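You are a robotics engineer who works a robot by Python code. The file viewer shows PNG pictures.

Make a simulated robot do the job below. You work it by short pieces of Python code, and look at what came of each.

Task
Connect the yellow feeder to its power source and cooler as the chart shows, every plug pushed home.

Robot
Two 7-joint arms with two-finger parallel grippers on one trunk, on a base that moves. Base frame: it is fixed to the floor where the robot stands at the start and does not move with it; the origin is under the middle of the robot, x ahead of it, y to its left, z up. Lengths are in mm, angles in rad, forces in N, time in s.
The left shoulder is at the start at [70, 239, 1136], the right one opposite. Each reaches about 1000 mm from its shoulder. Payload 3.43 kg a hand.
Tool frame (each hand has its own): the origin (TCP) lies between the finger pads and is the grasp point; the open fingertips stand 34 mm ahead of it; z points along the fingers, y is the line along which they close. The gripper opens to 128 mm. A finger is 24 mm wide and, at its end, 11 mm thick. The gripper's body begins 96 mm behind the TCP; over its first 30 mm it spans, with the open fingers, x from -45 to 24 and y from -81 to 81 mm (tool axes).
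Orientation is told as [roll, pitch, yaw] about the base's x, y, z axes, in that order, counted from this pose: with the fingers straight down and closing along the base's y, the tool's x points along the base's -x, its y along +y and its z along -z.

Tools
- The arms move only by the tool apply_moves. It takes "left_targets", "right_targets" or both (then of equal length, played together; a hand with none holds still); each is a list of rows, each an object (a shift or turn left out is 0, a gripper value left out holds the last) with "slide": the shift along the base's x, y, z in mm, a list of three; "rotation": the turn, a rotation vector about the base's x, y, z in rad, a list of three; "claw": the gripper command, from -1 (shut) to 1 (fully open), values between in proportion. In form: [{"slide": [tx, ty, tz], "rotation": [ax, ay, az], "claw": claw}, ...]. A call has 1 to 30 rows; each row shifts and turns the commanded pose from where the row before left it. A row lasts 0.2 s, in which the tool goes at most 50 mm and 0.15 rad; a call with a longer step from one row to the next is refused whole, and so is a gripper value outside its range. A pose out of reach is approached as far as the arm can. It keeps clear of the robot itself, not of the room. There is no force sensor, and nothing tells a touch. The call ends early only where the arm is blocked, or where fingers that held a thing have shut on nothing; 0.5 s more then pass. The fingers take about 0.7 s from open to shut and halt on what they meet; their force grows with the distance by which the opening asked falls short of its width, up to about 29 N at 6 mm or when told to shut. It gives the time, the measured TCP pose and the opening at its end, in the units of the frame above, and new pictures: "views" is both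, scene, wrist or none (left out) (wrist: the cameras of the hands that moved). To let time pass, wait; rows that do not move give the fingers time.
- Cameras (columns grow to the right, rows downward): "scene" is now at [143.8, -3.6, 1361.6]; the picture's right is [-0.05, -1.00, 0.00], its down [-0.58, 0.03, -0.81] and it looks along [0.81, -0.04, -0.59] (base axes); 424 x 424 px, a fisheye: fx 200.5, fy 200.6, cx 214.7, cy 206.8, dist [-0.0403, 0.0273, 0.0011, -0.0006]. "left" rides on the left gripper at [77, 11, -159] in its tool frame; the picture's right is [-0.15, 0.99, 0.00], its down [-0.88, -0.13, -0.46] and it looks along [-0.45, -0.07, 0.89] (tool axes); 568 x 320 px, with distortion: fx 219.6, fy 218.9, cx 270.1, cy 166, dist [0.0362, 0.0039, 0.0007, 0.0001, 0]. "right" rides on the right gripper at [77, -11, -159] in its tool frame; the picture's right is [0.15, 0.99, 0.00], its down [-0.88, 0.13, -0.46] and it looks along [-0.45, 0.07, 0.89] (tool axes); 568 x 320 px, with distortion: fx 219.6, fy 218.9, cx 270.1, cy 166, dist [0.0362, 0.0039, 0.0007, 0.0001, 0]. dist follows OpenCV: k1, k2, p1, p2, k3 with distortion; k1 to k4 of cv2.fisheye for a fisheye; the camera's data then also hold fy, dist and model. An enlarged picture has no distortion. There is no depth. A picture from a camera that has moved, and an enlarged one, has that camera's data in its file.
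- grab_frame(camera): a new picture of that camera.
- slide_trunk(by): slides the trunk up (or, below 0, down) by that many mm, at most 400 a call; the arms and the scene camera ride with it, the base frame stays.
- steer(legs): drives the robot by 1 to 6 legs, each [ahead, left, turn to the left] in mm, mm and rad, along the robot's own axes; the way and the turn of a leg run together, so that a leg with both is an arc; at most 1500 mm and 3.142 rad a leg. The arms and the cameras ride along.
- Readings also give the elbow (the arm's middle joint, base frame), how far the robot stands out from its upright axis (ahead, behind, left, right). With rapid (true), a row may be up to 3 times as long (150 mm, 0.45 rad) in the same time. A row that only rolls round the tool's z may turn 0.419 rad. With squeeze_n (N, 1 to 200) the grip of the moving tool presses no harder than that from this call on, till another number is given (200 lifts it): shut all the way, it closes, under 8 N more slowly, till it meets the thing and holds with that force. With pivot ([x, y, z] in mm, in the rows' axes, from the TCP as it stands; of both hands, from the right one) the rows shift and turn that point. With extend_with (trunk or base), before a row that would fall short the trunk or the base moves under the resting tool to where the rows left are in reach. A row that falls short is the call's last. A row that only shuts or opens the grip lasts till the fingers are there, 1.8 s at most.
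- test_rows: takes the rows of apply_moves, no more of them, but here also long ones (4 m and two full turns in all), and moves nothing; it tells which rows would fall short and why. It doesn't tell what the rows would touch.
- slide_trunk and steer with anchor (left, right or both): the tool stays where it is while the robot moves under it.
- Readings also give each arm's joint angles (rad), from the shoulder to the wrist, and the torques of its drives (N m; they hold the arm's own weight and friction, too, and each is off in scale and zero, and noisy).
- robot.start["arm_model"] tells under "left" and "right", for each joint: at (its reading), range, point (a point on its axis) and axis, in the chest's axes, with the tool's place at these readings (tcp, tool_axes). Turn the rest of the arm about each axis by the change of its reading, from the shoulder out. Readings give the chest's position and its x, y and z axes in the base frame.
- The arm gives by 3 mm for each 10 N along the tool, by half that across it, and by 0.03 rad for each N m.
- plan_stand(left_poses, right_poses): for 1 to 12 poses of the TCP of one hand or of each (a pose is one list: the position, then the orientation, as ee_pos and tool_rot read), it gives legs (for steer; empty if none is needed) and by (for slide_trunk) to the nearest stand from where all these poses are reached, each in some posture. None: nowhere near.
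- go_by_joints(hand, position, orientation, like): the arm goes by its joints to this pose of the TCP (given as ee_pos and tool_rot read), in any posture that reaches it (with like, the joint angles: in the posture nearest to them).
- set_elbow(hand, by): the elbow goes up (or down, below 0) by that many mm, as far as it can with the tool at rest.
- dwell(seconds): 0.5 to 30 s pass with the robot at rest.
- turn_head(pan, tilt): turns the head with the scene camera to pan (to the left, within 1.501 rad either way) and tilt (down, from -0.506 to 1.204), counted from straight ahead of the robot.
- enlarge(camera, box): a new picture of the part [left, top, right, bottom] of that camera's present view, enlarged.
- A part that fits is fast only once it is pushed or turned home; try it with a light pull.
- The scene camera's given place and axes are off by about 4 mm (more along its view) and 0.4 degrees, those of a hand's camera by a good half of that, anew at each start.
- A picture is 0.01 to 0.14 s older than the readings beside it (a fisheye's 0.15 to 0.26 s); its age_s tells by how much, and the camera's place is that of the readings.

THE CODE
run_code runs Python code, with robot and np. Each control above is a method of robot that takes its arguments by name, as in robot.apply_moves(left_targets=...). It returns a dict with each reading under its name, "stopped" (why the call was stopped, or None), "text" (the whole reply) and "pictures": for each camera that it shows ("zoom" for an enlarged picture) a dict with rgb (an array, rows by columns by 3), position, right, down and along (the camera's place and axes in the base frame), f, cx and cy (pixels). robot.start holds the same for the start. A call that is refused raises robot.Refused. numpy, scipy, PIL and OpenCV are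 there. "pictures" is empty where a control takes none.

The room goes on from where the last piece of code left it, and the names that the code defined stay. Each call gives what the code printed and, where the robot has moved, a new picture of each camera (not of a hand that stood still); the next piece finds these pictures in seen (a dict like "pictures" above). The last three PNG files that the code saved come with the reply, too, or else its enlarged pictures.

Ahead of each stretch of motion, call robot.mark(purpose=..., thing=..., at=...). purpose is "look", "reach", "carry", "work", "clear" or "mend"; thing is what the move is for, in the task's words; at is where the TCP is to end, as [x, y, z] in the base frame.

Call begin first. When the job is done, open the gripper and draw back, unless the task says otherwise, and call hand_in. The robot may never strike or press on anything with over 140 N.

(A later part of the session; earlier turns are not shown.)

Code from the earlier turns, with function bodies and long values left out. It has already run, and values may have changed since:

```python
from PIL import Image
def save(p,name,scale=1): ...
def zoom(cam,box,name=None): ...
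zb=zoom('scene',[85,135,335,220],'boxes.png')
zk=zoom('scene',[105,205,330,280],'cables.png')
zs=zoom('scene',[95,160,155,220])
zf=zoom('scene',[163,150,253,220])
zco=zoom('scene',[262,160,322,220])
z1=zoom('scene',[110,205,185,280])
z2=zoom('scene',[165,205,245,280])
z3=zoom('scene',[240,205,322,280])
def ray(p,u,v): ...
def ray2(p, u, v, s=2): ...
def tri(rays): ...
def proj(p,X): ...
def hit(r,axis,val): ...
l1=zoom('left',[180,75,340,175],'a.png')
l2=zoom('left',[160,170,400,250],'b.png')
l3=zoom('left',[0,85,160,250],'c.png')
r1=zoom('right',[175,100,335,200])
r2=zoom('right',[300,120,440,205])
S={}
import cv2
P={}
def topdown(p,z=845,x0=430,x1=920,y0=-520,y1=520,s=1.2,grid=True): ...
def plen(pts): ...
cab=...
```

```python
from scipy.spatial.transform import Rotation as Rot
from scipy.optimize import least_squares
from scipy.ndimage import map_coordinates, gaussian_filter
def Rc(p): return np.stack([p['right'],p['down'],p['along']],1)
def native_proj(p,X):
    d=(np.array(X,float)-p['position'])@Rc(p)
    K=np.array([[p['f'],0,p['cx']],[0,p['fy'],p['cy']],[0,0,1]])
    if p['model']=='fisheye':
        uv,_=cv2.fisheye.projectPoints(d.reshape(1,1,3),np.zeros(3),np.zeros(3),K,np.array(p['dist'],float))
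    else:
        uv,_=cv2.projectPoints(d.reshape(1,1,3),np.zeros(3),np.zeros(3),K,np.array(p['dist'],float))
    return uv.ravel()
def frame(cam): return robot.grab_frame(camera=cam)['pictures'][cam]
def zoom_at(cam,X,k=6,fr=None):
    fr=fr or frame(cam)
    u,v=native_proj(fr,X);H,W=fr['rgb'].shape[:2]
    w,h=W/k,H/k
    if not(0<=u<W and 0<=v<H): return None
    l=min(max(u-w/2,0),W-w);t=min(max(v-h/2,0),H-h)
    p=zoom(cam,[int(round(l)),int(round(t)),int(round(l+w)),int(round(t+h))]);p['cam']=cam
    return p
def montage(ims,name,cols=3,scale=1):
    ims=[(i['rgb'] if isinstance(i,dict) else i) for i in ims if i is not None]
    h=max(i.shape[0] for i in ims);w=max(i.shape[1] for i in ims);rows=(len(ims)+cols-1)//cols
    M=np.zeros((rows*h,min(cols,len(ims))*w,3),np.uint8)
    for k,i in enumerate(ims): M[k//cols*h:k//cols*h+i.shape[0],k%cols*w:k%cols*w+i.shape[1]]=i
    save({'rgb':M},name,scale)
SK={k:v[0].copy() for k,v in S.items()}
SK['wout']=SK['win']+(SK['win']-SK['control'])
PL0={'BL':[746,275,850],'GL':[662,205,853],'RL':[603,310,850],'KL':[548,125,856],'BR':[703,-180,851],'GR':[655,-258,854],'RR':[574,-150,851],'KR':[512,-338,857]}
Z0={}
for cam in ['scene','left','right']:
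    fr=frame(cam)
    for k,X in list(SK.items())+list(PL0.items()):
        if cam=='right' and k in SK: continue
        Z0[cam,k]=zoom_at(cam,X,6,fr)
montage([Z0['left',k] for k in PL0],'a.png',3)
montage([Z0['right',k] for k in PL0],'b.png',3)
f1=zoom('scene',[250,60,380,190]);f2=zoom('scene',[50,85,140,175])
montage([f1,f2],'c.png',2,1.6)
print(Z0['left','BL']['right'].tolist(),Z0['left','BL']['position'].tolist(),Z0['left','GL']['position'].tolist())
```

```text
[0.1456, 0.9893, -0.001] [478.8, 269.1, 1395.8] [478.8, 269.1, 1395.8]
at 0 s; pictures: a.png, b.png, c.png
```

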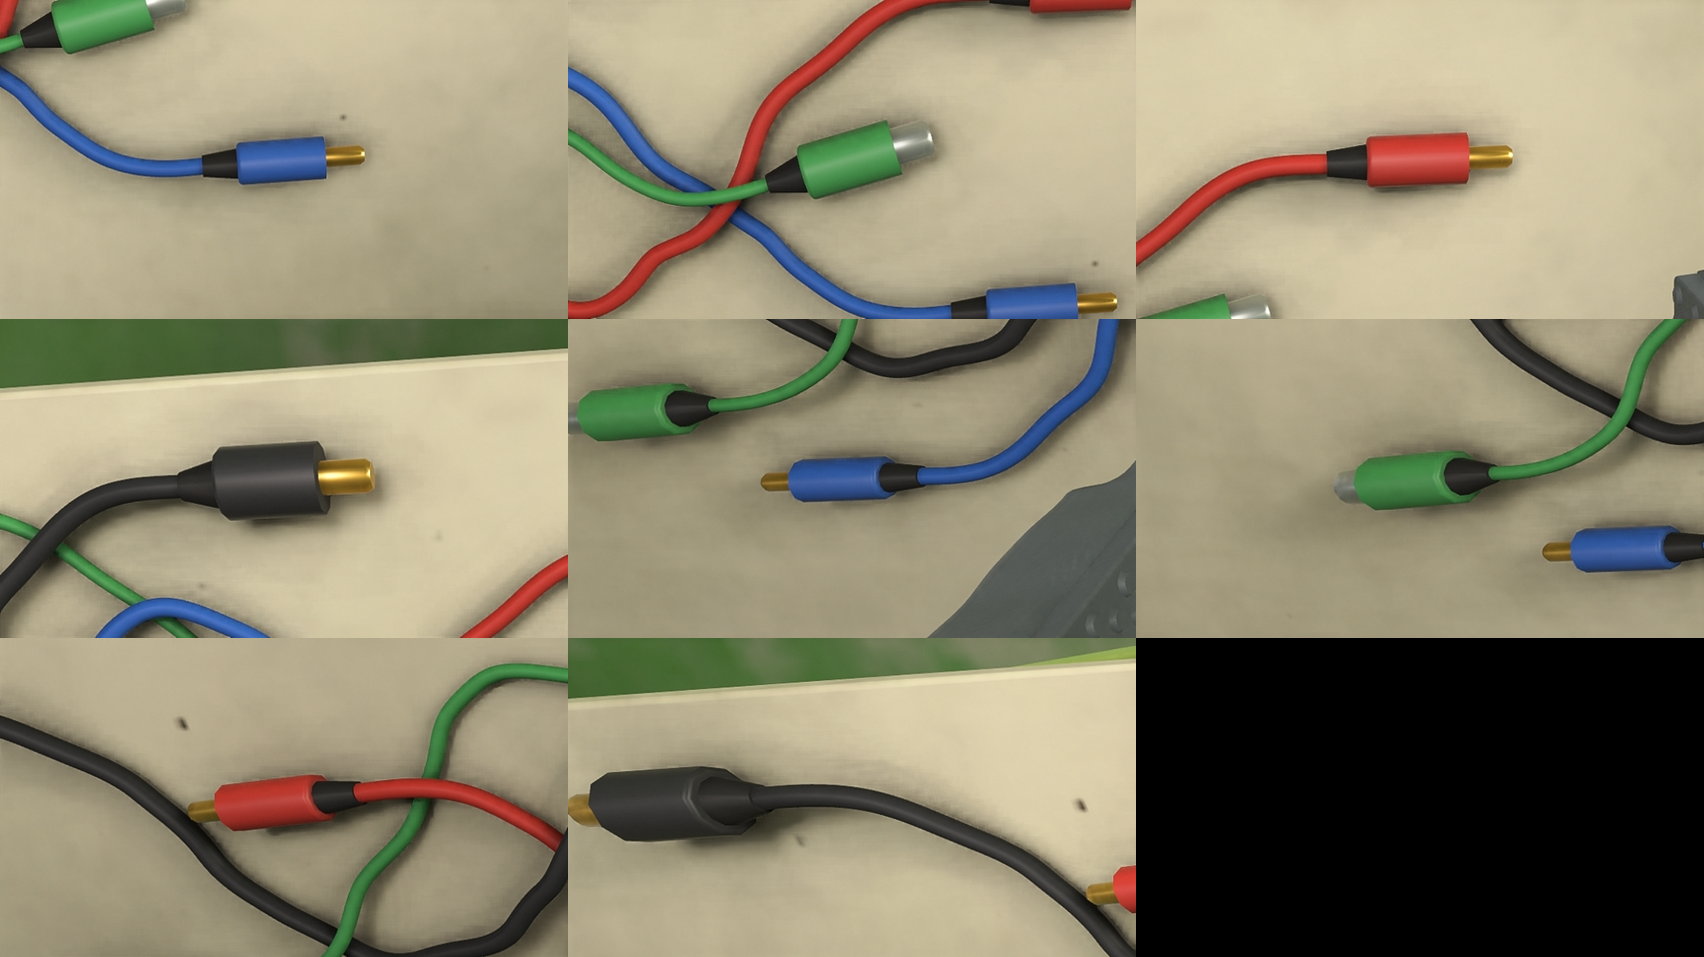

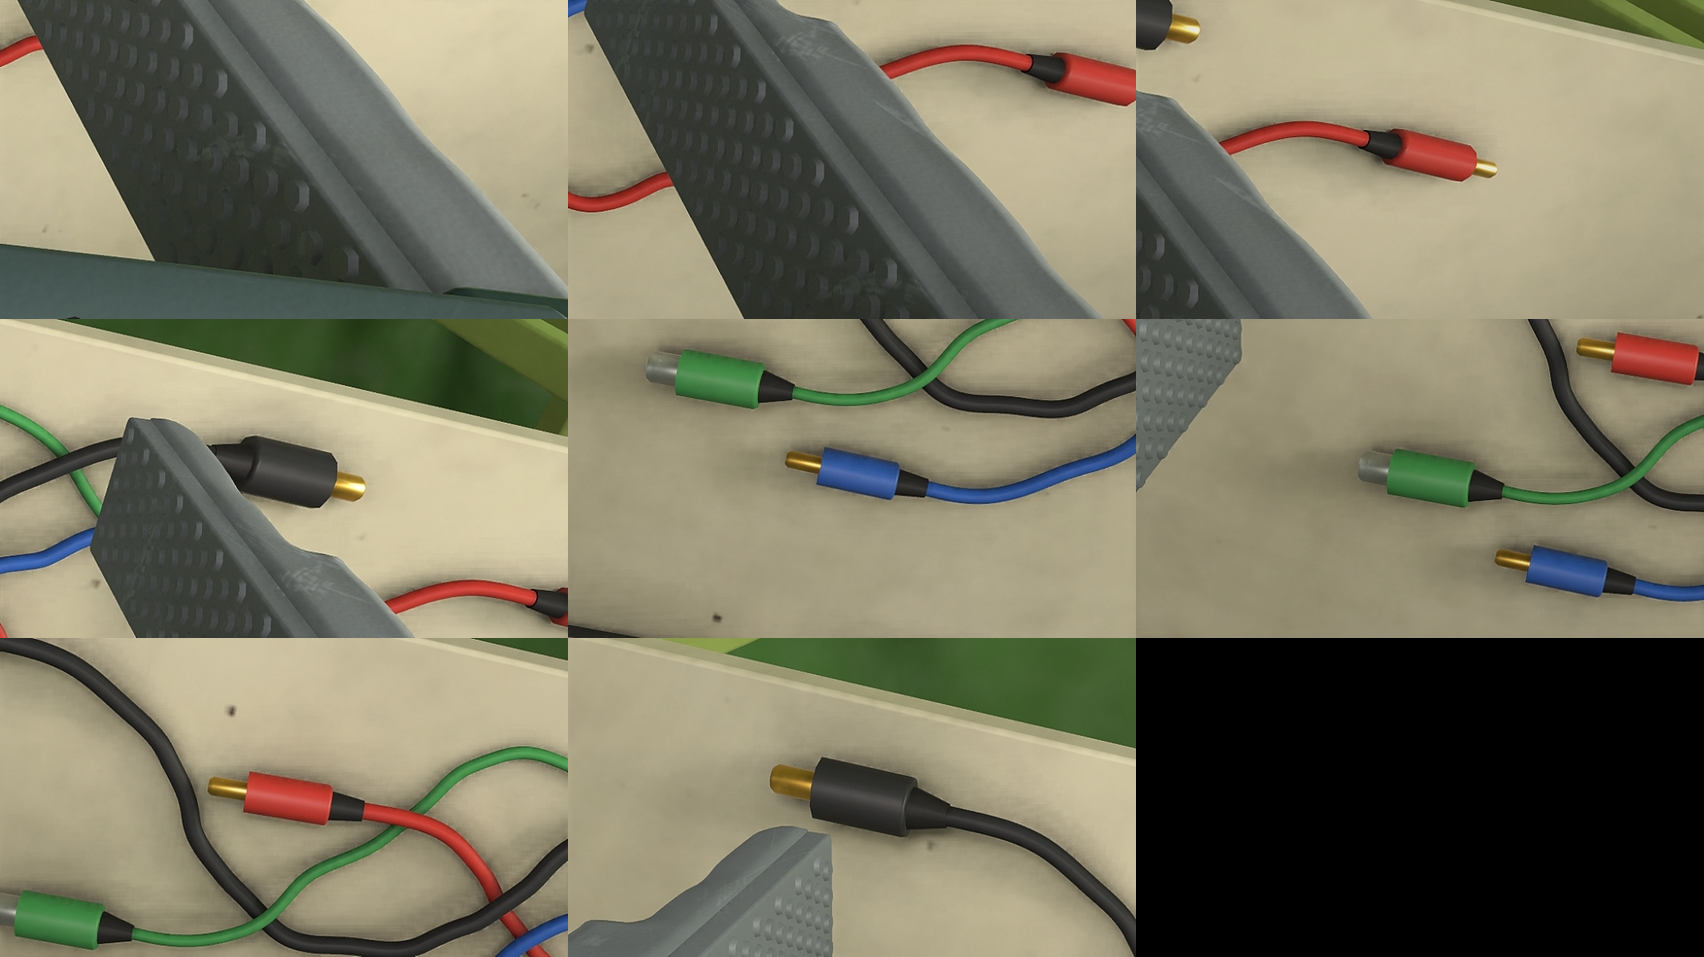

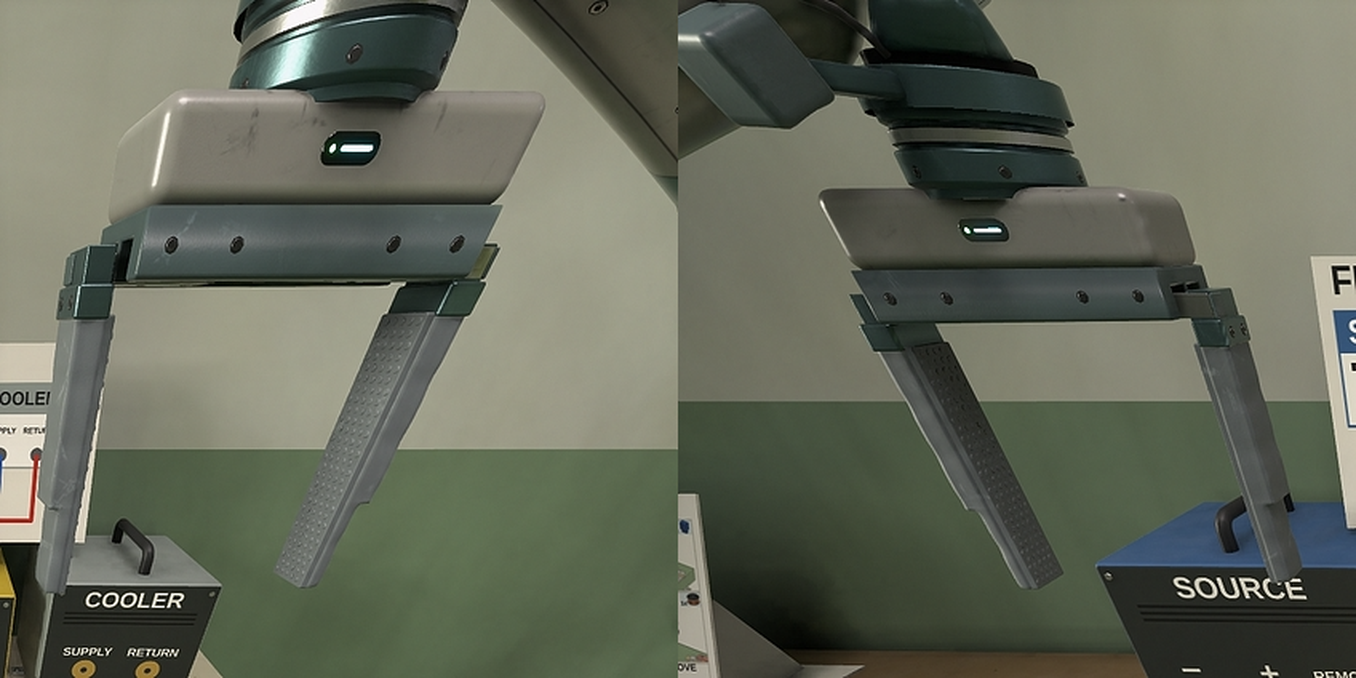

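```python
YAW=-0.086
def edge_search(p,pts,nrm,rng,sig=0.8):
    if 'lab' not in p:
        lab=cv2.cvtColor(p['rgb'],cv2.COLOR_RGB2LAB).astype(np.float32)
        p['lab']=np.stack([gaussian_filter(p['rgb'][...,c].astype(np.float32),sig) for c in range(3)],-1)
    t=np.arange(-rng,rng+0.01,0.25)
    Q=pts[:,None,:]+t[None,:,None]*nrm[:,None,:]
    V=np.stack([map_coordinates(p['lab'][...,c],[Q[...,1],Q[...,0]],order=1,mode='nearest') for c in range(3)],-1)
    V=gaussian_filter(V,(0,2,0),mode='nearest')
    G=np.linalg.norm(np.gradient(V,axis=1),axis=-1)*4
    j=(G*np.exp(-0.5*(t/(rng*1.2))**2)).argmax(1);i=np.arange(len(pts))
    h,w=p['rgb'].shape[:2];E=Q[i,j]
    ok=(G[i,j]>4)&(j>1)&(j<len(t)-2)&(E[:,0]>2)&(E[:,0]<w-3)&(E[:,1]>2)&(E[:,1]<h-3)
    return E,ok
def ring_pts(X,r,n=90,yaw=None):
    yaw=YAW if yaw is None else yaw
    a=np.linspace(0,2*np.pi,n,endpoint=False);e=np.array([-np.sin(yaw),np.cos(yaw),0])
    return X+r*(np.cos(a)[:,None]*e+np.sin(a)[:,None]*np.array([0,0,1.]))
def fit_ring(p,X,r=18.,rngs=(10,5,2.5,2)):
    X=np.array(X,float)
    for rng in rngs:
        uv=proj(p,ring_pts(X,r));tg=np.roll(uv,-1,0)-np.roll(uv,1,0);nr=np.stack([tg[:,1],-tg[:,0]],1);nr/=np.linalg.norm(nr,axis=1)[:,None]
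        E,ok=edge_search(p,uv,nr,rng)
        s=least_squares(lambda x:(((proj(p,ring_pts(x,r))-E)*nr).sum(1))[ok],X,loss='cauchy',f_scale=max(0.3,rng/6));X=s.x
    return X,float(np.median(np.abs(s.fun))),int(ok.sum())
def draw(p,Xs,col=(255,0,255),im=None):
    im=p['rgb'].copy() if im is None else im
    for u,v in np.atleast_2d(proj(p,Xs)):
        if 0<=round(u)<im.shape[1] and 0<=round(v)<im.shape[0]: im[int(round(v)),int(round(u))]=col
    return im
ims=[];RG={}
for cam in ['scene','left']:
    for k in SK:
        p=Z0[cam,k]
        if p is None or (cam=='left' and k in('wout',)):continue
        X,e,n=fit_ring(p,SK[k]);RG[cam,k]=X
        ratio=np.linalg.norm(SK[k]-p['position'])/np.linalg.norm(X-p['position'])
        print(cam,k,X,round(e,2),n,'r=',round(18*ratio,2))
        im=draw(p,ring_pts(X,18));u,v=proj(p,X).astype(int);ims.append(im[max(v-50,0):v+50,max(u-60,0):u+60])
montage(ims,'a.png',6,2)
```

```text
scene minus [881.03 473.07 924.65] 0.0 90 r= 18.45
scene plus [872.46 383.25 925.96] 0.0 90 r= 18.46
scene remote [867.38 295.09 925.32] 0.0 90 r= 18.37
scene power [851.32 130.4  927.44] 0.0 90 r= 18.4
scene control [845.14  41.55 927.53] 0.0 90 r= 18.36
scene win [838.98 -47.81 927.51] 0.0 90 r= 18.33
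scene supply [ 814.63 -310.31  930.91] 0.0 90 r= 18.42
scene return [ 808.05 -411.    930.07] 0.0 90 r= 18.4
scene wout [ 831.18 -137.23  928.3 ] 0.0 90 r= 18.34
left minus [886.4  478.12 929.82] 0.03 70 r= 18.61
left plus [879.77 389.14 929.04] 0.0 90 r= 18.53
left remote [872.61 299.76 929.13] 0.0 90 r= 18.47
left power [859.46 136.06 928.74] 0.01 90 r= 18.39
left control [853.05  46.41 927.62] 0.0 90 r= 18.32
left win [845.72 -42.93 927.64] 0.03 65 r= 18.31
left supply [ 823.27 -304.61  928.71] 0.0 90 r= 18.37
left return [ 816.31 -406.07  927.02] 0.0 90 r= 18.33
at 0 s; pictures: a.png
```

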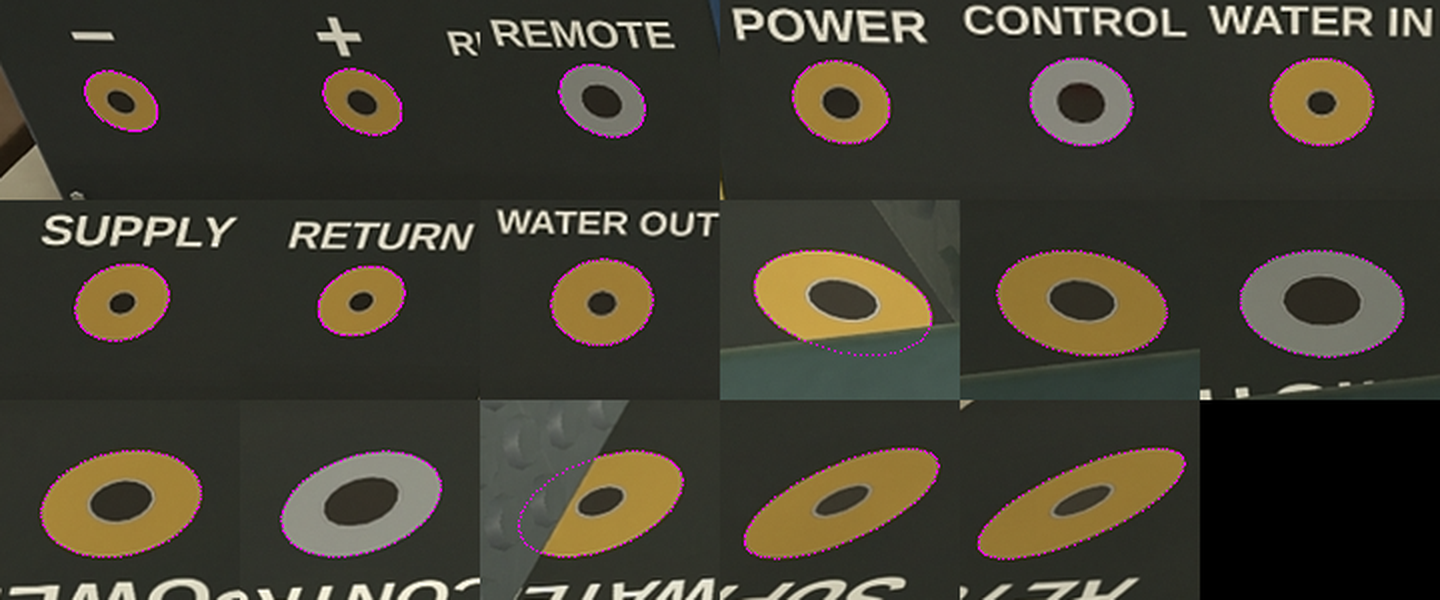

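```python
def edge_search(p,pts,nrm,rng,sig=0.7):
    if 'sm' not in p:
        p['sm']=np.stack([gaussian_filter(p['rgb'][...,c].astype(np.float32),sig) for c in range(3)],-1)
    t=np.arange(-rng,rng+0.01,0.25)
    Q=pts[:,None,:]+t[None,:,None]*nrm[:,None,:]
    V=np.stack([map_coordinates(p['sm'][...,c],[Q[...,1],Q[...,0]],order=1,mode='nearest') for c in range(3)],-1)
    V=gaussian_filter(V,(0,2.5,0),mode='nearest')
    G=np.linalg.norm(np.gradient(V,axis=1),axis=-1)*4
    Gm=G*np.exp(-0.5*(t/(rng*1.0))**2)
    loc=np.zeros_like(G,bool);loc[:,1:-1]=(G[:,1:-1]>=G[:,:-2])&(G[:,1:-1]>=G[:,2:])
    j=(Gm*loc).argmax(1);i=np.arange(len(pts));jj=np.clip(j,1,len(t)-2)
    a,b,c=G[i,jj-1],G[i,jj],G[i,jj+1];d=np.clip(0.5*(a-c)/(a-2*b+c-1e-9),-1,1)
    E=Q[i,jj]+(d*0.25)[:,None]*nrm
    h,w=p['rgb'].shape[:2]
    ok=(b>3)&(j>1)&(j<len(t)-2)&(E[:,0]>2)&(E[:,0]<w-3)&(E[:,1]>2)&(E[:,1]<h-3)
    return E,ok
# plug frame: origin at centre of the body's front face, x toward the pin tip.  dims: a (half across flats), L, pin r, pin length, cone base r, cone end r
DIM={'W':dict(a=10,L=42,r=4,pl=18,c0=7,c1=5),'G':dict(a=12,L=42,r=7.5,pl=16,c0=9,c1=4.2),'K':dict(a=15,L=44,r=6.5,pl=19,c0=11,c1=5.5)}
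def kind(n): return {'B':'W','R':'W','G':'G','K':'K'}[n[0]]
def PR(q): return Rot.from_euler('ZYX',q[3:6]).as_matrix()
def circ(x,r,n,ph=0):
    a=np.arange(n)*2*np.pi/n+ph;return np.stack([np.full(n,float(x)),r*np.cos(a),r*np.sin(a)],1)
def parts(D):
    k=1/np.cos(np.pi/8);ph=np.pi/8
    body=np.vstack([circ(0,D['a']*k,8,ph),circ(-D['L']+1.5,D['a']*k,8,ph),circ(-D['L'],(D['a']-1.3)*k,8,ph)])
    pin=np.vstack([circ(0,D['r'],24),circ(D['pl']-2.5,D['r'],24),circ(D['pl'],D['r']-1.8,24)])
    cone=np.vstack([circ(-D['L'],D['c0'],24),circ(-D['L']-16,D['c1'],24)])
    return [body,pin,cone]
def sil(p,q,D,step=3):
    out=[];R=PR(q);uvs=[proj(p,V@R.T+q[:3]).astype(np.float32) for V in parts(D)]
    hs=[cv2.convexHull(u,returnPoints=False).ravel() for u in uvs]
    cabl=proj(p,np.vstack([circ(-D['L']-14,5.5,12),circ(-D['L']-30,5.5,12)])@R.T+q[:3]).astype(np.float32)
    polys=[u[h] for u,h in zip(uvs,hs)]+[cv2.convexHull(cabl)]
    for k,(u,h) in enumerate(zip(uvs,hs)):
        acc=step/2
        for i,j in zip(h,np.roll(h,-1)):
            l=np.linalg.norm(u[j]-u[i])
            while acc<l:
                t=acc/l;m=u[i]*(1-t)+u[j]*t;acc+=step
                if any(cv2.pointPolygonTest(pl,(float(m[0]),float(m[1])),True)>-2 for kk,pl in enumerate(polys) if kk!=k):continue
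                if any(cv2.pointPolygonTest(pl,(float(m[0]),float(m[1])),True)>-3 for pl in p.get('mask',[])):continue
                d=(u[j]-u[i])/l;out.append((k,i,j,m,np.array([d[1],-d[0]])))
            acc-=l
    return out
def plug_edges(p,q,D,rng):
    s=sil(p,q,D)
    if not s: return None
    E,ok=edge_search(p,np.array([x[3] for x in s],float),np.array([x[4] for x in s],float),rng)
    off=np.cumsum([0]+[len(V) for V in parts(D)])
    I=np.array([off[x[0]]+x[1] for x in s])[ok];J=np.array([off[x[0]]+x[2] for x in s])[ok]
    return I,J,E[ok]
def plug_res(p,q,D,ed):
    I,J,E=ed;uv=proj(p,np.vstack(parts(D))@PR(q).T+q[:3]);d=uv[J]-uv[I];d/=np.linalg.norm(d,axis=1)[:,None]+1e-9
    return (E-uv[I])[:,0]*d[:,1]-(E-uv[I])[:,1]*d[:,0]
def fit_plug(ps,q0,D,sig=(20,20,20,.3,.05,.05),rngs=(14,8,5,3,2.5,2.5),prior=None):
    q=np.array(q0,float);q0=q.copy() if prior is None else np.array(prior,float)
    for rng in rngs:
        eds=[plug_edges(p,q,D,rng) for p in ps];fs=max(0.5,rng/5)
        def f(x):
            r=np.concatenate([plug_res(p,x,D,e) for p,e in zip(ps,eds)])
            return np.r_[np.sign(r)*np.sqrt(np.log1p((r/fs)**2))*0.5,(x-q0)/np.array(sig)]
        q=least_squares(f,q,x_scale=[1,1,1,.03,.03,.03]).x
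    r=np.concatenate([plug_res(p,q,D,e) for p,e in zip(ps,eds)])
    return q,round(float(np.median(np.abs(r))),2),len(r)
def draw_plug(p,q,D,crop=None):
    im=p['rgb'].copy()
    for s in sil(p,q,D,2):
        u,v=np.round(s[3]).astype(int)
        if 0<=u<im.shape[1] and 0<=v<im.shape[0]: im[v,u]=(255,0,255)
    if crop:
        u,v=proj(p,q[:3]-PR(q)[:,0]*20).astype(int);im=im[max(v-crop[1],0):v+crop[1],max(u-crop[0],0):u+crop[0]]
    return im
tn={'BL':([748.8,313.2,849.2],[743.2,236.9,849.4]),'GL':([658.1,241,851],[666.5,167.2,857.5]),'RL':([607.4,348.5,849.7],[599.7,272.6,849.6]),'KL':([551.9,162.3,855.1],[544.8,83.4,856])}
for k,v in P.items(): tn[k]=(v[0][0],v[1][0])
Q0={};QF={};ims=[]
for k,(t,n) in tn.items():
    t=np.array(t);n=np.array(n);d=(t-n)/np.linalg.norm(t-n)
    Q0[k]=np.r_[t-d*DIM[kind(k)]['pl'],np.arctan2(d[1],d[0]),0.08 if k=='GL' else 0,0]
    for cam in ['scene','left','right']:
        if cam=='right' and k in('BL','GL'):continue
        q,e,n_=fit_plug([Z0[cam,k]],Q0[k],DIM[kind(k)],sig=(3,3,3,.3,.02,.03));QF[cam,k]=q
        print(k,cam,q,e,n_);ims.append(draw_plug(Z0[cam,k],q,DIM[kind(k)],(115,50)))
montage(ims,'a.png',4,1.8)
```

```text
BL scene [747.44 294.12 849.47   1.43  -0.     0.01] 0.58 60
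BL left [749.07 293.59 847.05   1.5   -0.01   0.02] 1.31 114
GL scene [658.26 224.07 853.21   1.62   0.07   0.02] 0.93 72
GL left [662.39 223.65 844.77   1.69   0.08  -0.04] 0.89 126
RL scene [606.47 329.86 849.     1.46   0.     0.02] 0.19 59
RL left [607.01 329.48 846.28   1.46  -0.01  -0.06] 0.42 132
RL right [604.24 331.2  848.18   1.47  -0.    -0.  ] 0.7 83
KL scene [551.24 142.47 853.31   1.47  -0.02   0.05] 0.72 91
KL left [550.98 140.92 856.83   1.51   0.01  -0.02] 0.8 141
KL right [549.03 142.83 855.28   1.56  -0.01  -0.01] 0.8 109
BR scene [ 697.79 -200.68  855.08   -1.69   -0.01   -0.01] 0.33 77
BR left [ 700.26 -200.55  854.23   -1.67    0.02   -0.02] 1.31 106
BR right [ 697.55 -197.77  852.65   -1.66    0.     -0.04] 0.74 105
GR scene [ 645.8  -271.18  864.22   -1.63    0.     -0.03] 0.67 74
GR left [ 649.85 -270.91  863.63   -1.64   -0.      0.01] 0.58 84
GR right [ 647.99 -270.17  862.97   -1.66   -0.     -0.01] 0.79 108
RR scene [ 567.03 -169.33  858.43   -1.65    0.      0.02] 0.86 86
RR left [ 573.94 -165.38  859.9    -1.65   -0.     -0.02] 0.72 114
RR right [ 570.53 -168.48  856.59   -1.6     0.      0.01] 1.68 114
KR scene [ 506.86 -352.32  863.88   -1.7    -0.01   -0.02] 0.81 62
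KR left [ 506.53 -353.1   862.69   -1.8    -0.      0.03] 0.61 88
KR right [ 507.4  -350.46  864.34   -1.68   -0.     -0.  ] 0.72 125
at 0 s; pictures: a.png
```

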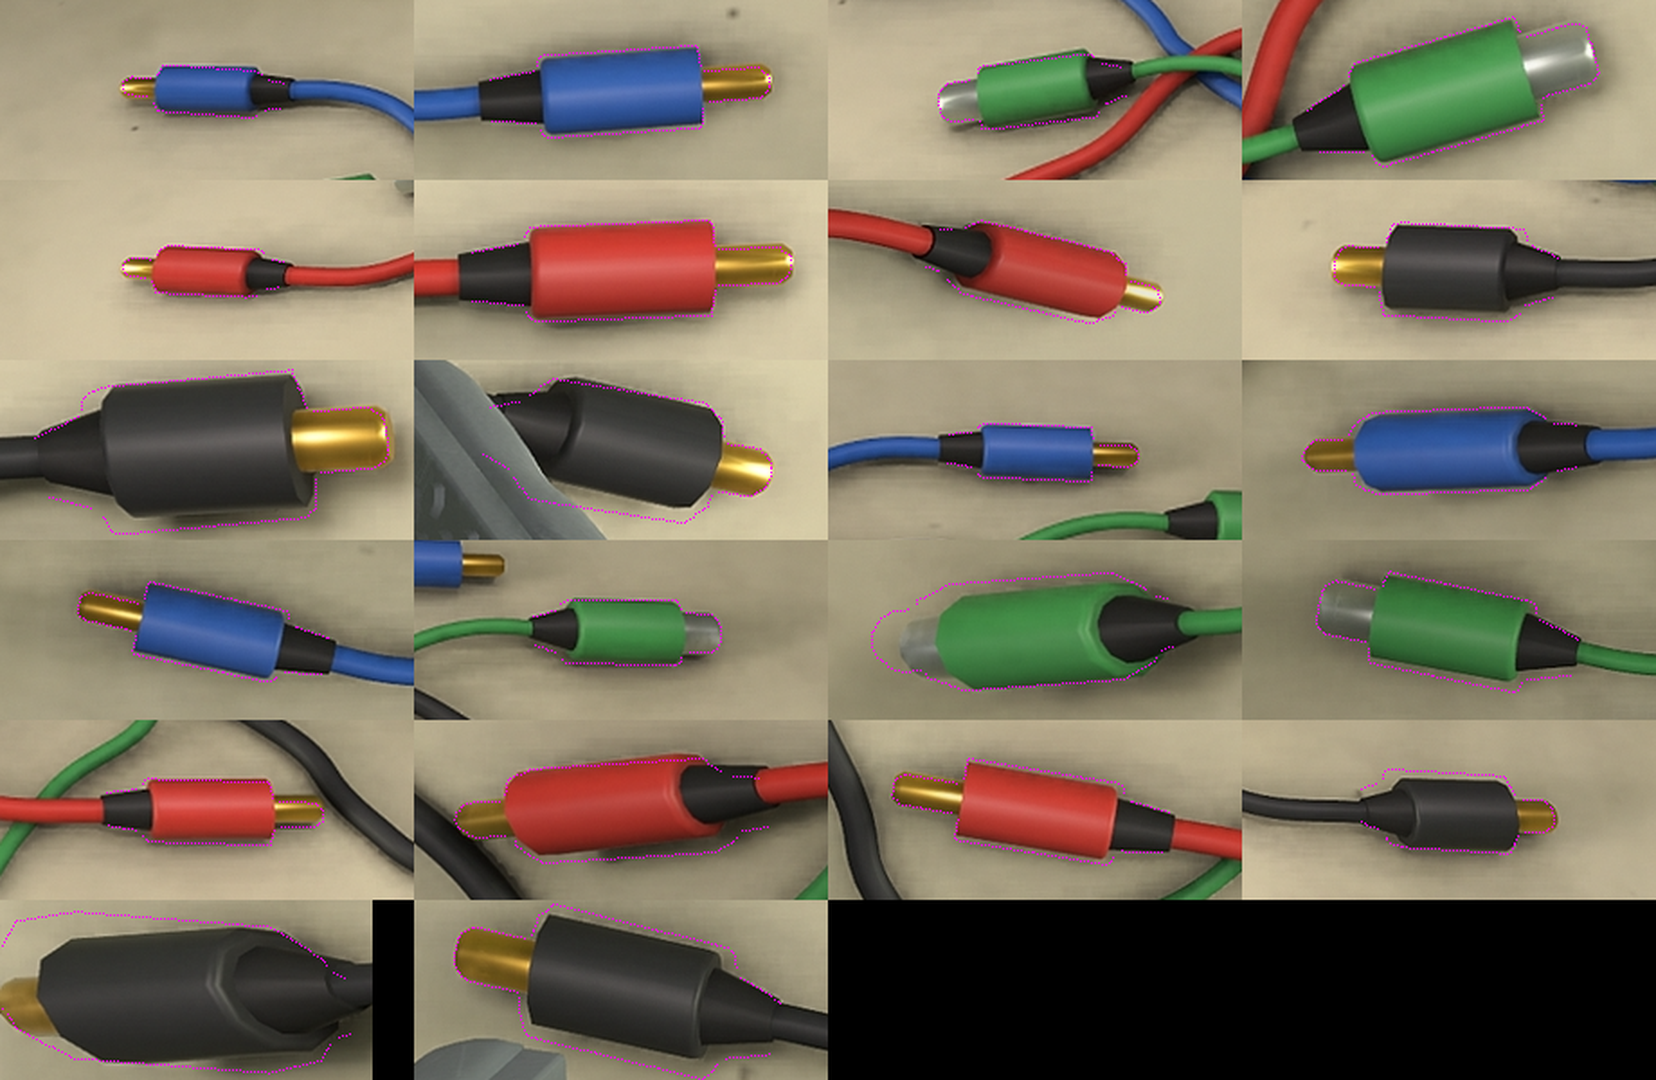

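```python
DIM={'W':dict(a=9.24,L=42,r=4,pl=18,c0=7,c1=5),'G':dict(a=11.09,L=42,r=7.5,pl=16,c0=8.4,c1=4.),'K':dict(a=13.86,L=42,r=6.5,pl=20,c0=10.5,c1=5.5)}
keys=[(c,k) for (c,k) in QF if (c,k)!=('right','KL')]
def fit_dims(obs,D0,sigs,names=('a','L','r','pl','c0','c1')):
    # obs: list of (p,q,qprior)
    eds=[plug_edges(p,q,D0,3) for p,q,_ in obs];n=len(names)
    def f(x):
        D={**D0,**dict(zip(names,x[:n]))};o=[]
        for i,((p,q,qp),e) in enumerate(zip(obs,eds)):
            qq=x[n+6*i:n+6+6*i];r=plug_res(p,qq,D,e);o+=[np.sign(r)*np.sqrt(np.log1p((r/.5)**2))*0.5,(qq-qp)/np.array(sigs)]
        return np.concatenate(o)
    x=least_squares(f,np.r_[[D0[k] for k in names],np.concatenate([o[1] for o in obs])],x_scale='jac',max_nfev=25).x
    return {**D0,**{k:round(float(v),2) for k,v in zip(names,x[:n])}}
for it in range(2):
    ims=[]
    for c,k in keys:
        q,e,n_=fit_plug([Z0[c,k]],Q0[k],DIM[kind(k)],sig=(3,3,3,.1,.02,.03),rngs=(14,10,8,5,3,2.5));QF[c,k]=q
        if it:print(k,c,q,e,n_)
        ims.append(draw_plug(Z0[c,k],q,DIM[kind(k)],(115,50)))
    for kd in 'WGK':
        DIM[kd]=fit_dims([(Z0[c,k],QF[c,k],Q0[k]) for c,k in keys if kind(k)==kd and c!='scene'],DIM[kd],(2,2,2,.1,.02,.03))
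    print(DIM)
montage(ims,'a.png',4,1.8)
```

```text
{'W': {'a': 9.21, 'L': 40.94, 'r': 4.3, 'pl': 18.33, 'c0': 7.0, 'c1': 4.95}, 'G': {'a': 10.92, 'L': 40.56, 'r': 7.51, 'pl': 15.97, 'c0': 8.41, 'c1': 3.91}, 'K': {'a': 13.42, 'L': 41.29, 'r': 6.31, 'pl': 20.36, 'c0': 9.71, 'c1': 5.62}}
BL scene [747.87 294.49 849.6    1.51   0.     0.  ] 0.35 58
BL left [746.86 293.5  850.95   1.51  -0.     0.  ] 0.09 112
GL scene [660.48 225.32 851.98   1.73   0.08  -0.01] 0.4 71
GL left [657.58 224.29 859.03   1.69   0.09   0.02] 0.35 121
RL scene [605.27 329.32 850.46   1.46   0.    -0.03] 0.57 58
RL left [605.25 328.93 852.39   1.47  -0.01   0.03] 0.32 129
RL right [603.42 331.21 848.21   1.47  -0.01  -0.  ] 0.16 86
KL scene [551.   141.92 854.7    1.48  -0.     0.01] 0.2 90
KL left [550.72 140.63 853.75   1.48   0.01   0.01] 0.18 144
BR scene [ 695.68 -199.76  857.53   -1.67    0.     -0.03] 0.28 73
BR left [ 699.19 -196.9   857.06   -1.68   -0.      0.01] 0.09 104
BR right [ 695.67 -197.47  855.33   -1.67   -0.      0.02] 0.22 102
GR scene [ 646.71 -271.47  864.29   -1.68    0.     -0.01] 0.48 72
GR left [ 653.42 -270.    859.53   -1.61    0.02    0.  ] 0.3 110
GR right [ 648.96 -270.81  860.46   -1.63   -0.     -0.01] 0.16 105
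RR scene [ 568.12 -169.4   859.84   -1.6     0.      0.04] 0.32 84
RR left [ 573.78 -167.41  857.3    -1.6     0.      0.02] 0.32 115
RR right [ 571.12 -168.35  854.74   -1.6    -0.01    0.  ] 0.36 110
KR scene [ 506.57 -352.85  863.33   -1.65   -0.     -0.01] 0.11 74
KR left [ 511.11 -352.09  859.23   -1.65    0.      0.05] 0.33 126
KR right [ 509.83 -352.39  855.09   -1.65   -0.01    0.03] 1.28 134
{'W': {'a': 9.22, 'L': 40.84, 'r': 4.3, 'pl': 18.38, 'c0': 6.99, 'c1': 4.96}, 'G': {'a': 10.93, 'L': 40.33, 'r': 7.54, 'pl': 16.0, 'c0': 8.43, 'c1': 3.94}, 'K': {'a': 12.85, 'L': 40.86, 'r': 6.18, 'pl': 20.07, 'c0': 9.53, 'c1': 5.2}}
at 0 s; pictures: a.png
```

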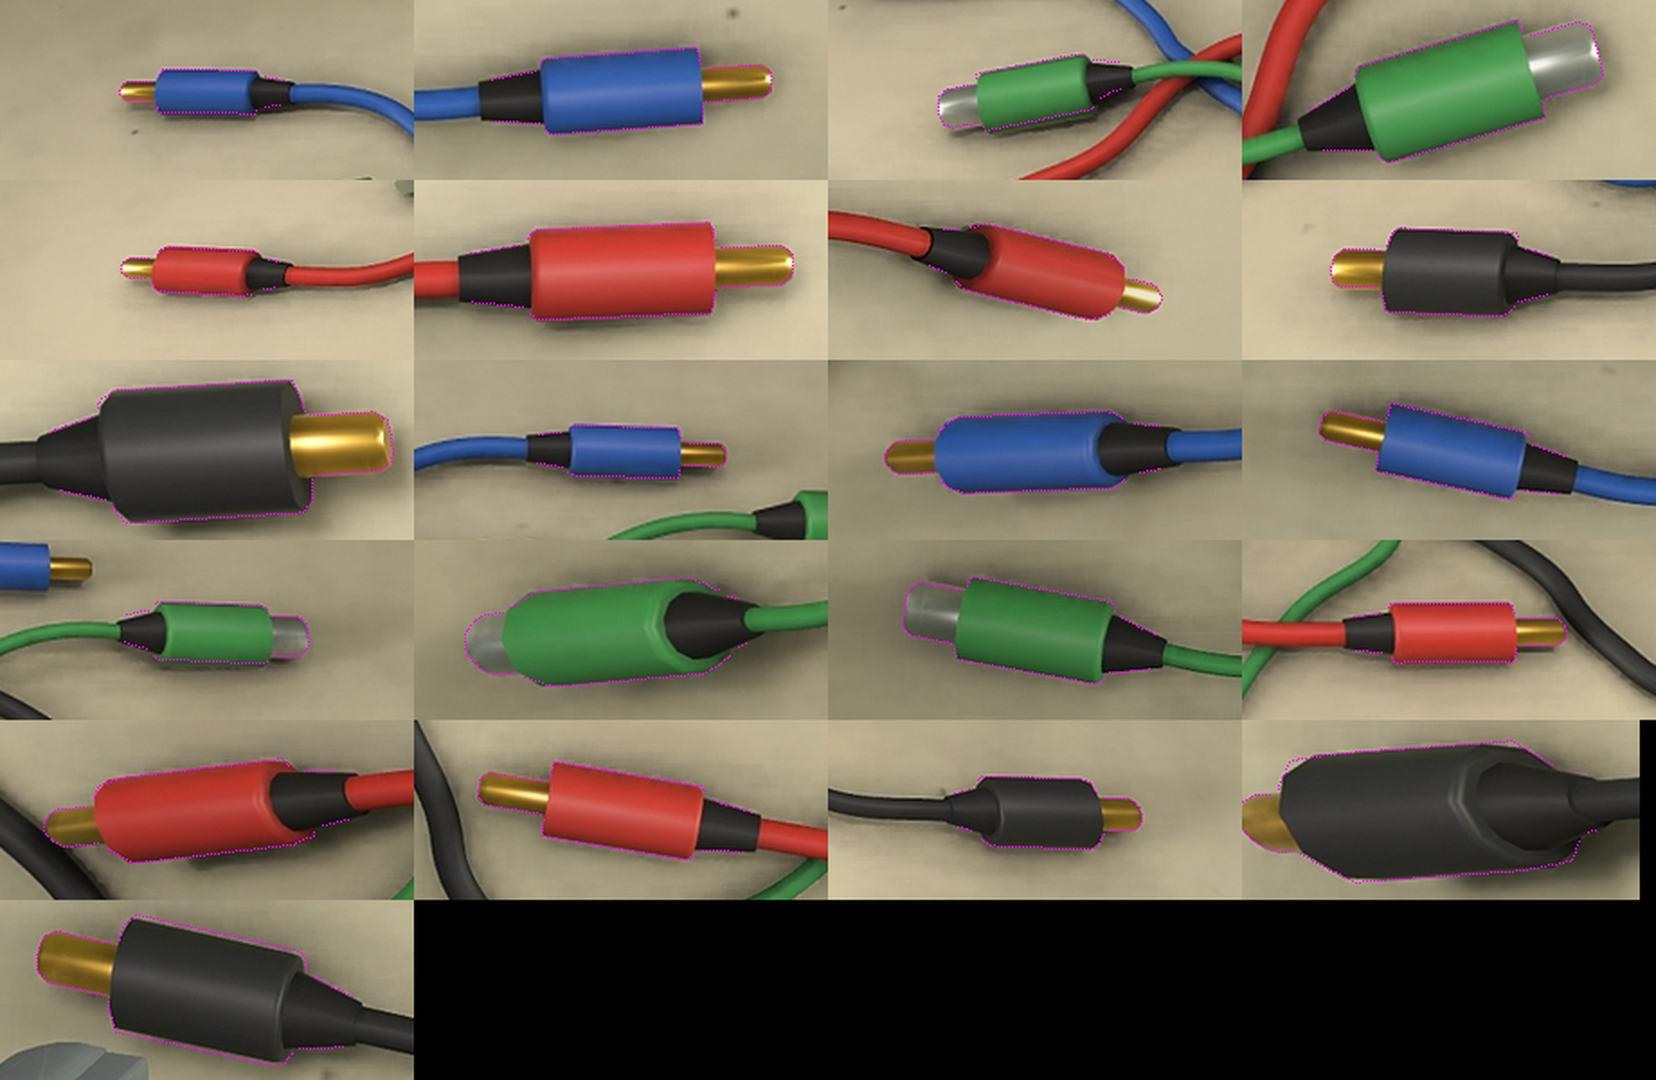

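```python
DIM={'W':dict(a=9.24,L=41,r=4.3,pl=18.3,c0=7,c1=5),'G':dict(a=11.09,L=41,r=7.55,pl=16.1,c0=8.4,c1=4.),'K':dict(a=12.93,L=41,r=6.3,pl=20.2,c0=9.8,c1=5.4)}
R0=np.diag([-1.,1,-1])
def toolR(rpy): return Rot.from_euler('xyz',rpy).as_matrix()@R0
def rpy_of(R): return Rot.from_matrix(R@R0.T).as_euler('xyz')
ST=robot.start
def pose(h,st=None):
    st=st or ST
    return np.array(st[h+'_ee_pos'],float),toolR(st[h+'_tool_rot'])
FZ={};ims=[]
for h in ['left','right']:
    t,R=pose(h)
    for cam in [h,'scene']:
        for s in(-1,1):
            p=zoom_at(cam,t+R@[0,s*64,30],4 if cam==h else 8);FZ[cam,h,s]=p
            C=[t+R@[x,s*64,z] for x in(-12,12) for z in np.arange(0,34.1,1)]+[t+R@[x,s*64,34] for x in np.arange(-12,12.1,1)]
            im=draw(p,np.array(C));u,v=proj(p,t+R@[0,s*64,30]).astype(int)
            p['crop']=(max(u-110,0),max(v-110,0));ims.append(im[max(v-110,0):v+110,max(u-110,0):u+110])
montage(ims,'a.png',4,2)
```

```text
at 0 s; pictures: a.png
```

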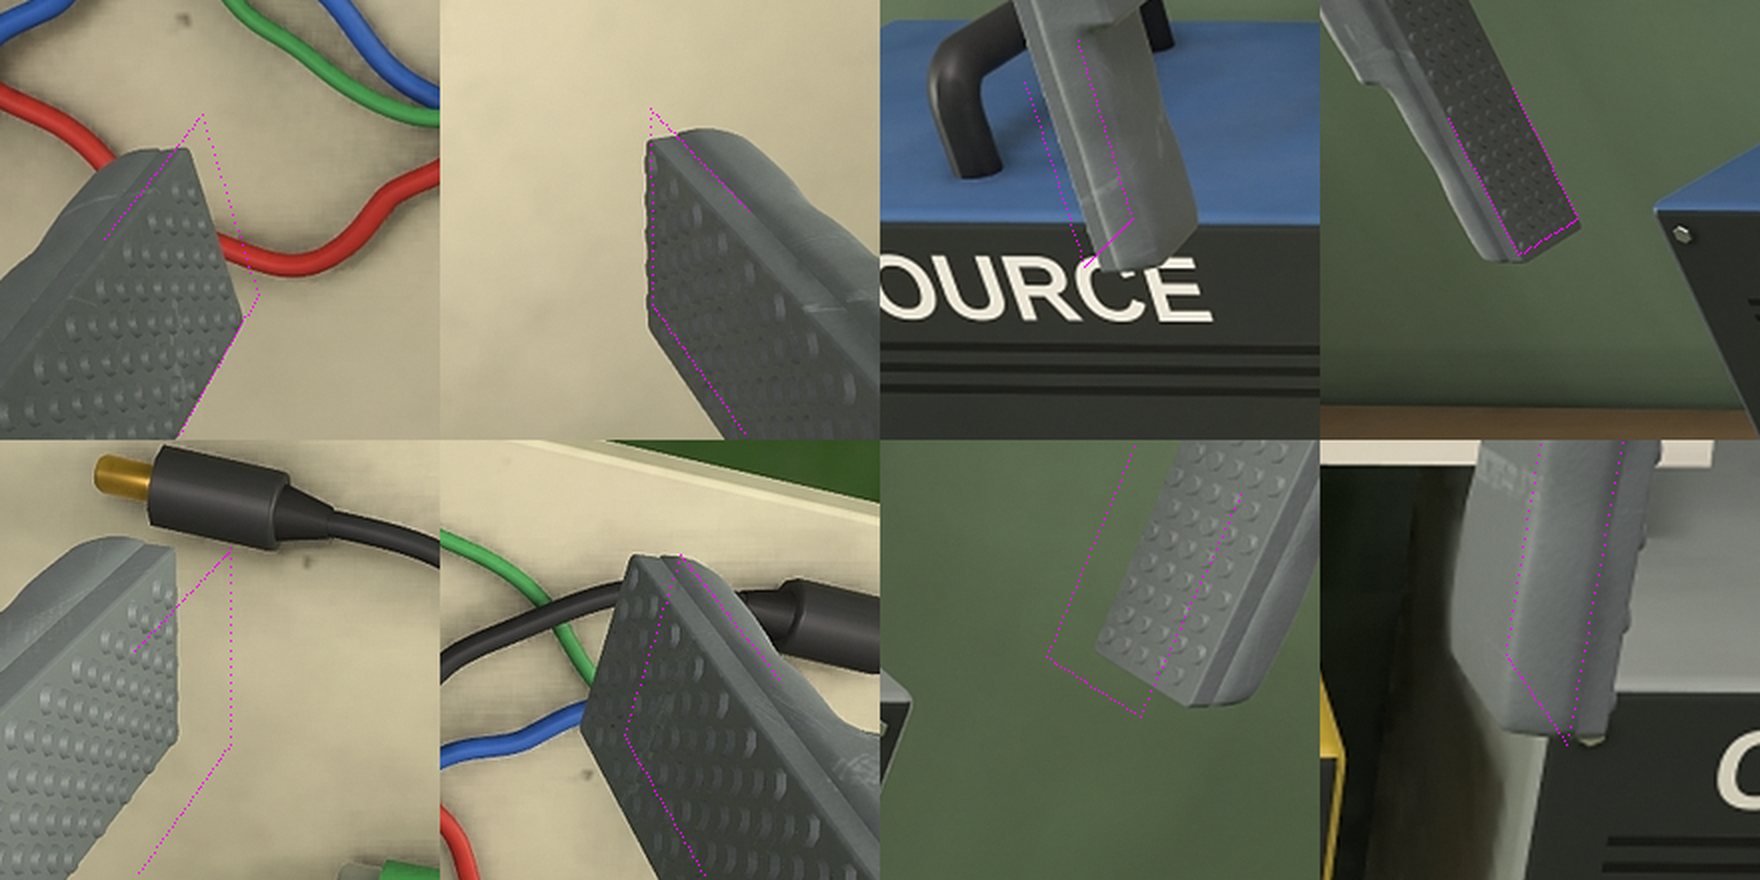

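```python
OBS=[]  # (cam, stop, pic, name, uv, sigma)
FOBS=[]
def fo(cam,h,s,sx,u,v):
    p=FZ[cam,h,s];FOBS.append((cam,0,p,h,pose(h),s,sx,ST[h+'_grip_width'],np.array([p['crop'][0]+(u+.5)/2-.5,p['crop'][1]+(v+.5)/2-.5])))
fo('left','left',-1,1,187,149);fo('left','left',-1,-1,243,321);fo('left','left',1,1,209,141);fo('left','left',1,-1,209,326)
fo('scene','left',-1,1,216,268);fo('scene','left',1,1,206,262);fo('scene','left',1,-1,262,228)
fo('right','right',-1,1,174,107);fo('right','right',-1,-1,177,299);fo('right','right',1,1,193,115);fo('right','right',1,-1,140,288)
fo('scene','right',-1,1,309,267);fo('scene','right',-1,-1,215,208);fo('scene','right',1,1,289,294)
SZ=[] # (cam, stop, pic, socket, distance for r=18, rel sigma)
for (cam,k) in RG:
    if cam=='left' and k in('minus','win'): continue
    p=Z0[cam,k];X,e,n=fit_ring(p,RG[cam,k],rngs=(3,2,2));OBS.append((cam,0,p,k,proj(p,X),0.4));SZ.append((cam,0,p,k,np.linalg.norm(X-p['position']),0.006))
PTS={k:v.copy() for k,v in SK.items()};HT={}
for c,k in keys:
    q,e,n_=fit_plug([Z0[c,k]],QF[c,k],DIM[kind(k)],sig=(3,3,3,.1,.02,.03),rngs=(5,3,2.5),prior=Q0[k]);QF[c,k]=q
    X=q[:3]-PR(q)[:,0]*20.5;OBS.append((c,0,Z0[c,k],k+'0',proj(Z0[c,k],X),0.7));PTS[k+'0']=X
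    if k!='GL':HT[k+'0']=(DIM[kind(k)]['a'],0.3)
def po(cam,p,name,u,v,s=2,stop=0,sg=0.8): OBS.append((cam,stop,p,name,np.array([(u+.5)/s-.5,(v+.5)/s-.5]),sg))
po('scene',z1,'s1',330,246);po('left',l1,'s1',800,502);PTS['s1']=np.array([732.5,304.6,840])
po('scene',z3,'s2',216,560);po('left',l3,'s2',452,94);po('right',r1,'s2',580,204);PTS['s2']=np.array([538,-183,842.])
po('scene',z3,'s3',209,110);po('left',l3,'s3',549,456);po('right',Z0['right','BR'],'s3',717-568,617.5-319,1);PTS['s3']=np.array([816,-250,842.])
po('scene',z2,'s4',305,441);po('left',l1,'s4',166,355);po('right',r1,'s4',1042,446);PTS['s4']=np.array([628,53,842.])
for s in['s1','s2','s3','s4']:HT[s]=(0,0.3)
def corr(p,c):
    R=Rc(p);R2=R@Rot.from_rotvec(c[3:6]).as_matrix()
    return {**p,'position':p['position']+R@c[:3],'right':R2[:,0],'down':R2[:,1],'along':R2[:,2]}
CAL={c:np.zeros(6) for c in['scene','left','right']}
def BA(verbose=True):
    global TZ,SZH,YAW,RR_,NOISE
    names=list(PTS);stops=sorted({(o[0],o[1]) for o in OBS+FOBS});n0=18+7;n1=n0+3*len(names)
    def un(x):
        return {c:x[6*i:6*i+6] for i,c in enumerate(CAL)},x[18:n0],{k:x[n0+3*i:n0+3*i+3] for i,k in enumerate(names)},{s:x[n1+6*i:n1+6*i+6] for i,s in enumerate(stops)}
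    def f(x,show=False):
        C,(tz,sz,yaw,d0,rr,fw,fg),X,N=un(x);r=[];cache={}
        def cp(cam,st,p):
            if (cam,st) not in cache: q=corr(p,C[cam]+N[cam,st]);cache[cam,st]={k:q[k] for k in('position','right','down','along')}
            return {**p,**cache[cam,st]}
        for cam,st,p,k,uv,sg in OBS:
            e=(proj(cp(cam,st,p),X[k])-uv)/sg;r.append(e)
            if show and np.abs(e).max()>2.5:print(' big',cam,st,k,e*sg)
        for cam,st,p,k,d,sg in SZ: r.append([(np.linalg.norm(X[k]-cp(cam,st,p)['position'])/(d*rr/18)-1)/sg])
        for cam,st,p,h,(t,R),s,sx,w,uv in FOBS:
            Xf=t+R@[sx*fw,s*(w/2+fg),34]
            e=(proj(corr(p,C[cam]) if cam==h else cp(cam,st,p),Xf)-uv)/(1.0 if cam==h else 3);r.append(e)
            if show and np.abs(e).max()>2.5:print(' bigF',cam,h,s,sx,e)
        for k,(a,sg) in HT.items(): r.append([(X[k][2]-tz-a)/sg])
        for k in SK: r.append([(X[k][2]-sz)/0.2,(X[k][0]*np.cos(yaw)+X[k][1]*np.sin(yaw)-d0)/0.3])
        r+=[C['scene']/[4,4,6,.007,.007,.007],C['left']/[2.5,2.5,3.5,.004,.004,.004],C['right']/[2.5,2.5,3.5,.004,.004,.004],[(fw-11.5)/.5,fg/.5]]
        for s in stops:r.append(N[s]/[.4,.4,.4,.001,.001,.001])
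        return np.concatenate(r)
    x0=np.r_[np.concatenate(list(CAL.values())),841,918,YAW,852,18.3,11.5,0,np.concatenate([PTS[k] for k in names]),np.zeros(6*len(stops))]
    s=least_squares(f,x0,x_scale='jac',loss='soft_l1',f_scale=2.,max_nfev=30);C,g,X,NOISE=un(s.x)
    CAL.update(C);PTS.update(X);TZ,SZH,YAW,RR_=g[0],g[1],g[2],g[4]
    sd=np.sqrt(np.diag(np.linalg.inv(s.jac.T@s.jac)))
    for k in SK:SK[k]=X[k]
    f(s.x,True);print('cost',round(s.cost,1),'n',len(s.fun)-len(s.x),'tz,sz,yaw,d0,rr,fw,fg',g.round(4).tolist(),'sd',sd[18:n0])
    if verbose:
        for c in CAL:print(c,CAL[c][:3],CAL[c][3:]*1000)
        for k in names:print(k,X[k])
BA()
```

```text
cost 15.6 n 98 tz,sz,yaw,d0,rr,fw,fg [851.5046, 925.1644, -0.0816, 842.542, 18.0131, 11.5507, 0.4893] sd [1.22 1.39 0.   1.38 0.05 0.1  0.23]
scene [-2.13 -1.19  4.56] [-1.55 -5.09  4.69]
left [ 1.44 -2.96  1.18] [ 2.22 -1.74  0.61]
right [ 5.5   0.13 -0.2 ] [-1.69  1.62  1.98]
minus [884.56 479.26 925.17]
plus [877.17 389.98 925.15]
remote [869.97 300.59 925.21]
power [856.55 136.68 925.12]
control [849.25  47.47 925.17]
win [841.98 -41.77 925.19]
supply [ 820.38 -305.08  925.2 ]
return [ 812.22 -404.71  925.09]
wout [ 834.65 -131.18  925.18]
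BL0 [735.99 273.82 860.78]
GL0 [654.5  205.79 864.34]
RL0 [597.29 308.66 860.72]
KL0 [543.64 124.7  864.48]
BR0 [ 694.96 -170.72  860.65]
GR0 [ 648.93 -243.72  862.93]
RR0 [ 569.64 -141.65  860.74]
KR0 [ 508.43 -322.84  864.4 ]
s1 [722.52 304.14 851.47]
s2 [ 533.68 -173.4   851.43]
s3 [ 804.91 -238.45  851.48]
s4 [621.43  58.5  851.42]
at 0 s; pictures: none, as the robot has not moved
```

```python
def C_(p,cam=None): return corr(p,CAL[cam or p['cam']])
Image.fromarray(topdown([C_(p,'scene') for p in [zb,zk,z1,z2,z3]],z=TZ+6,s=1.4,x0=440,x1=900,y0=-480,y1=460)).save('map.png')
def Rt(yaw,tilt): return toolR([0,-tilt,yaw])
TILT=np.radians(32)
def grasp_pose(front,yaw,a,tilt=TILT,back=28,clear=2.0):
    # front: centre of the body's front face; the finger's lowest corner lies 'clear' over the plug's underside
    R=Rt(yaw,tilt);d=np.array([np.cos(yaw),np.sin(yaw),0])
    corner=np.array(front,float)-d*back+[0,0,-a+clear]
    return corner-R@[12*np.sign(tilt),0,34],R
def dirv(y): return np.array([np.cos(y),np.sin(y),0])
PY={k:np.mean([QF[c,kk][3] for c,kk in keys if kk==k]) for k in PL0}
PF={k:PTS[k+'0']+dirv(PY[k])*20.5 for k in PL0}
print(PY)
def gp(k,**kw): return grasp_pose(PF[k],PY[k],DIM[kind(k)]['a'],**kw)
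def sp(s,kd='W',**kw): return grasp_pose(SK[s],YAW,DIM[kd]['a'],**kw)
def up(P_,h): return P_[0]+[0,0,h],P_[1]
def test(h,poses,show=True):
    t,R=pose(h);rows=[]
    for t2,R2 in poses:
        rows.append({'slide':(t2-t).tolist(),'rotation':Rot.from_matrix(R2@R.T).as_rotvec().tolist()});t,R=t2,R2
    r=robot.test_rows(**{h+'_targets':rows})
    if show:print(h,r['text'][:900])
    return r
r=test('left',[up(gp('GL'),80),gp('GL'),grasp_pose([680,40,863],-0.8,11),gp('RL'),sp('wout'),gp('BL'),sp('win')])
print(r.keys())
test('left',[gp('KL'),sp('plus'),sp('remote'),sp('win'),gp('GR')])
test('right',[gp('KR'),sp('power'),gp('RR'),sp('return'),gp('BR'),sp('supply'),gp('GR'),sp('control')]);
pr=C_(robot.start['pictures']['right'],'right')
print('base front',hit(ray(pr,330,48),2,250),hit(ray(pr,330,48),2,100))
```

```text
{'BL': np.float64(1.5073022629277837), 'GL': np.float64(1.695590313105567), 'RL': np.float64(1.4651913418635611), 'KL': np.float64(1.4769523005250615), 'BR': np.float64(-1.671769334701828), 'GR': np.float64(-1.635341117494498), 'RR': np.float64(-1.6010075958938155), 'KR': np.float64(-1.6479568721048707)}
left every row is in reach
dict_keys(['stopped', 'text', 'every row is in reach', 'pictures'])
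left left hand would fall short: row 5 (row 5: joint 7 at its end (1 is at the shoulder); short by 86.0 mm and 0.524 rad; another posture of the arm reaches the last pose; with extend_with the robot looks for a place from which the rows are in reach)
right every row is in reach
base front [271.49 114.18 250.  ] [263.5  149.68 100.  ]
at 0 s; pictures: scene, map.png
```

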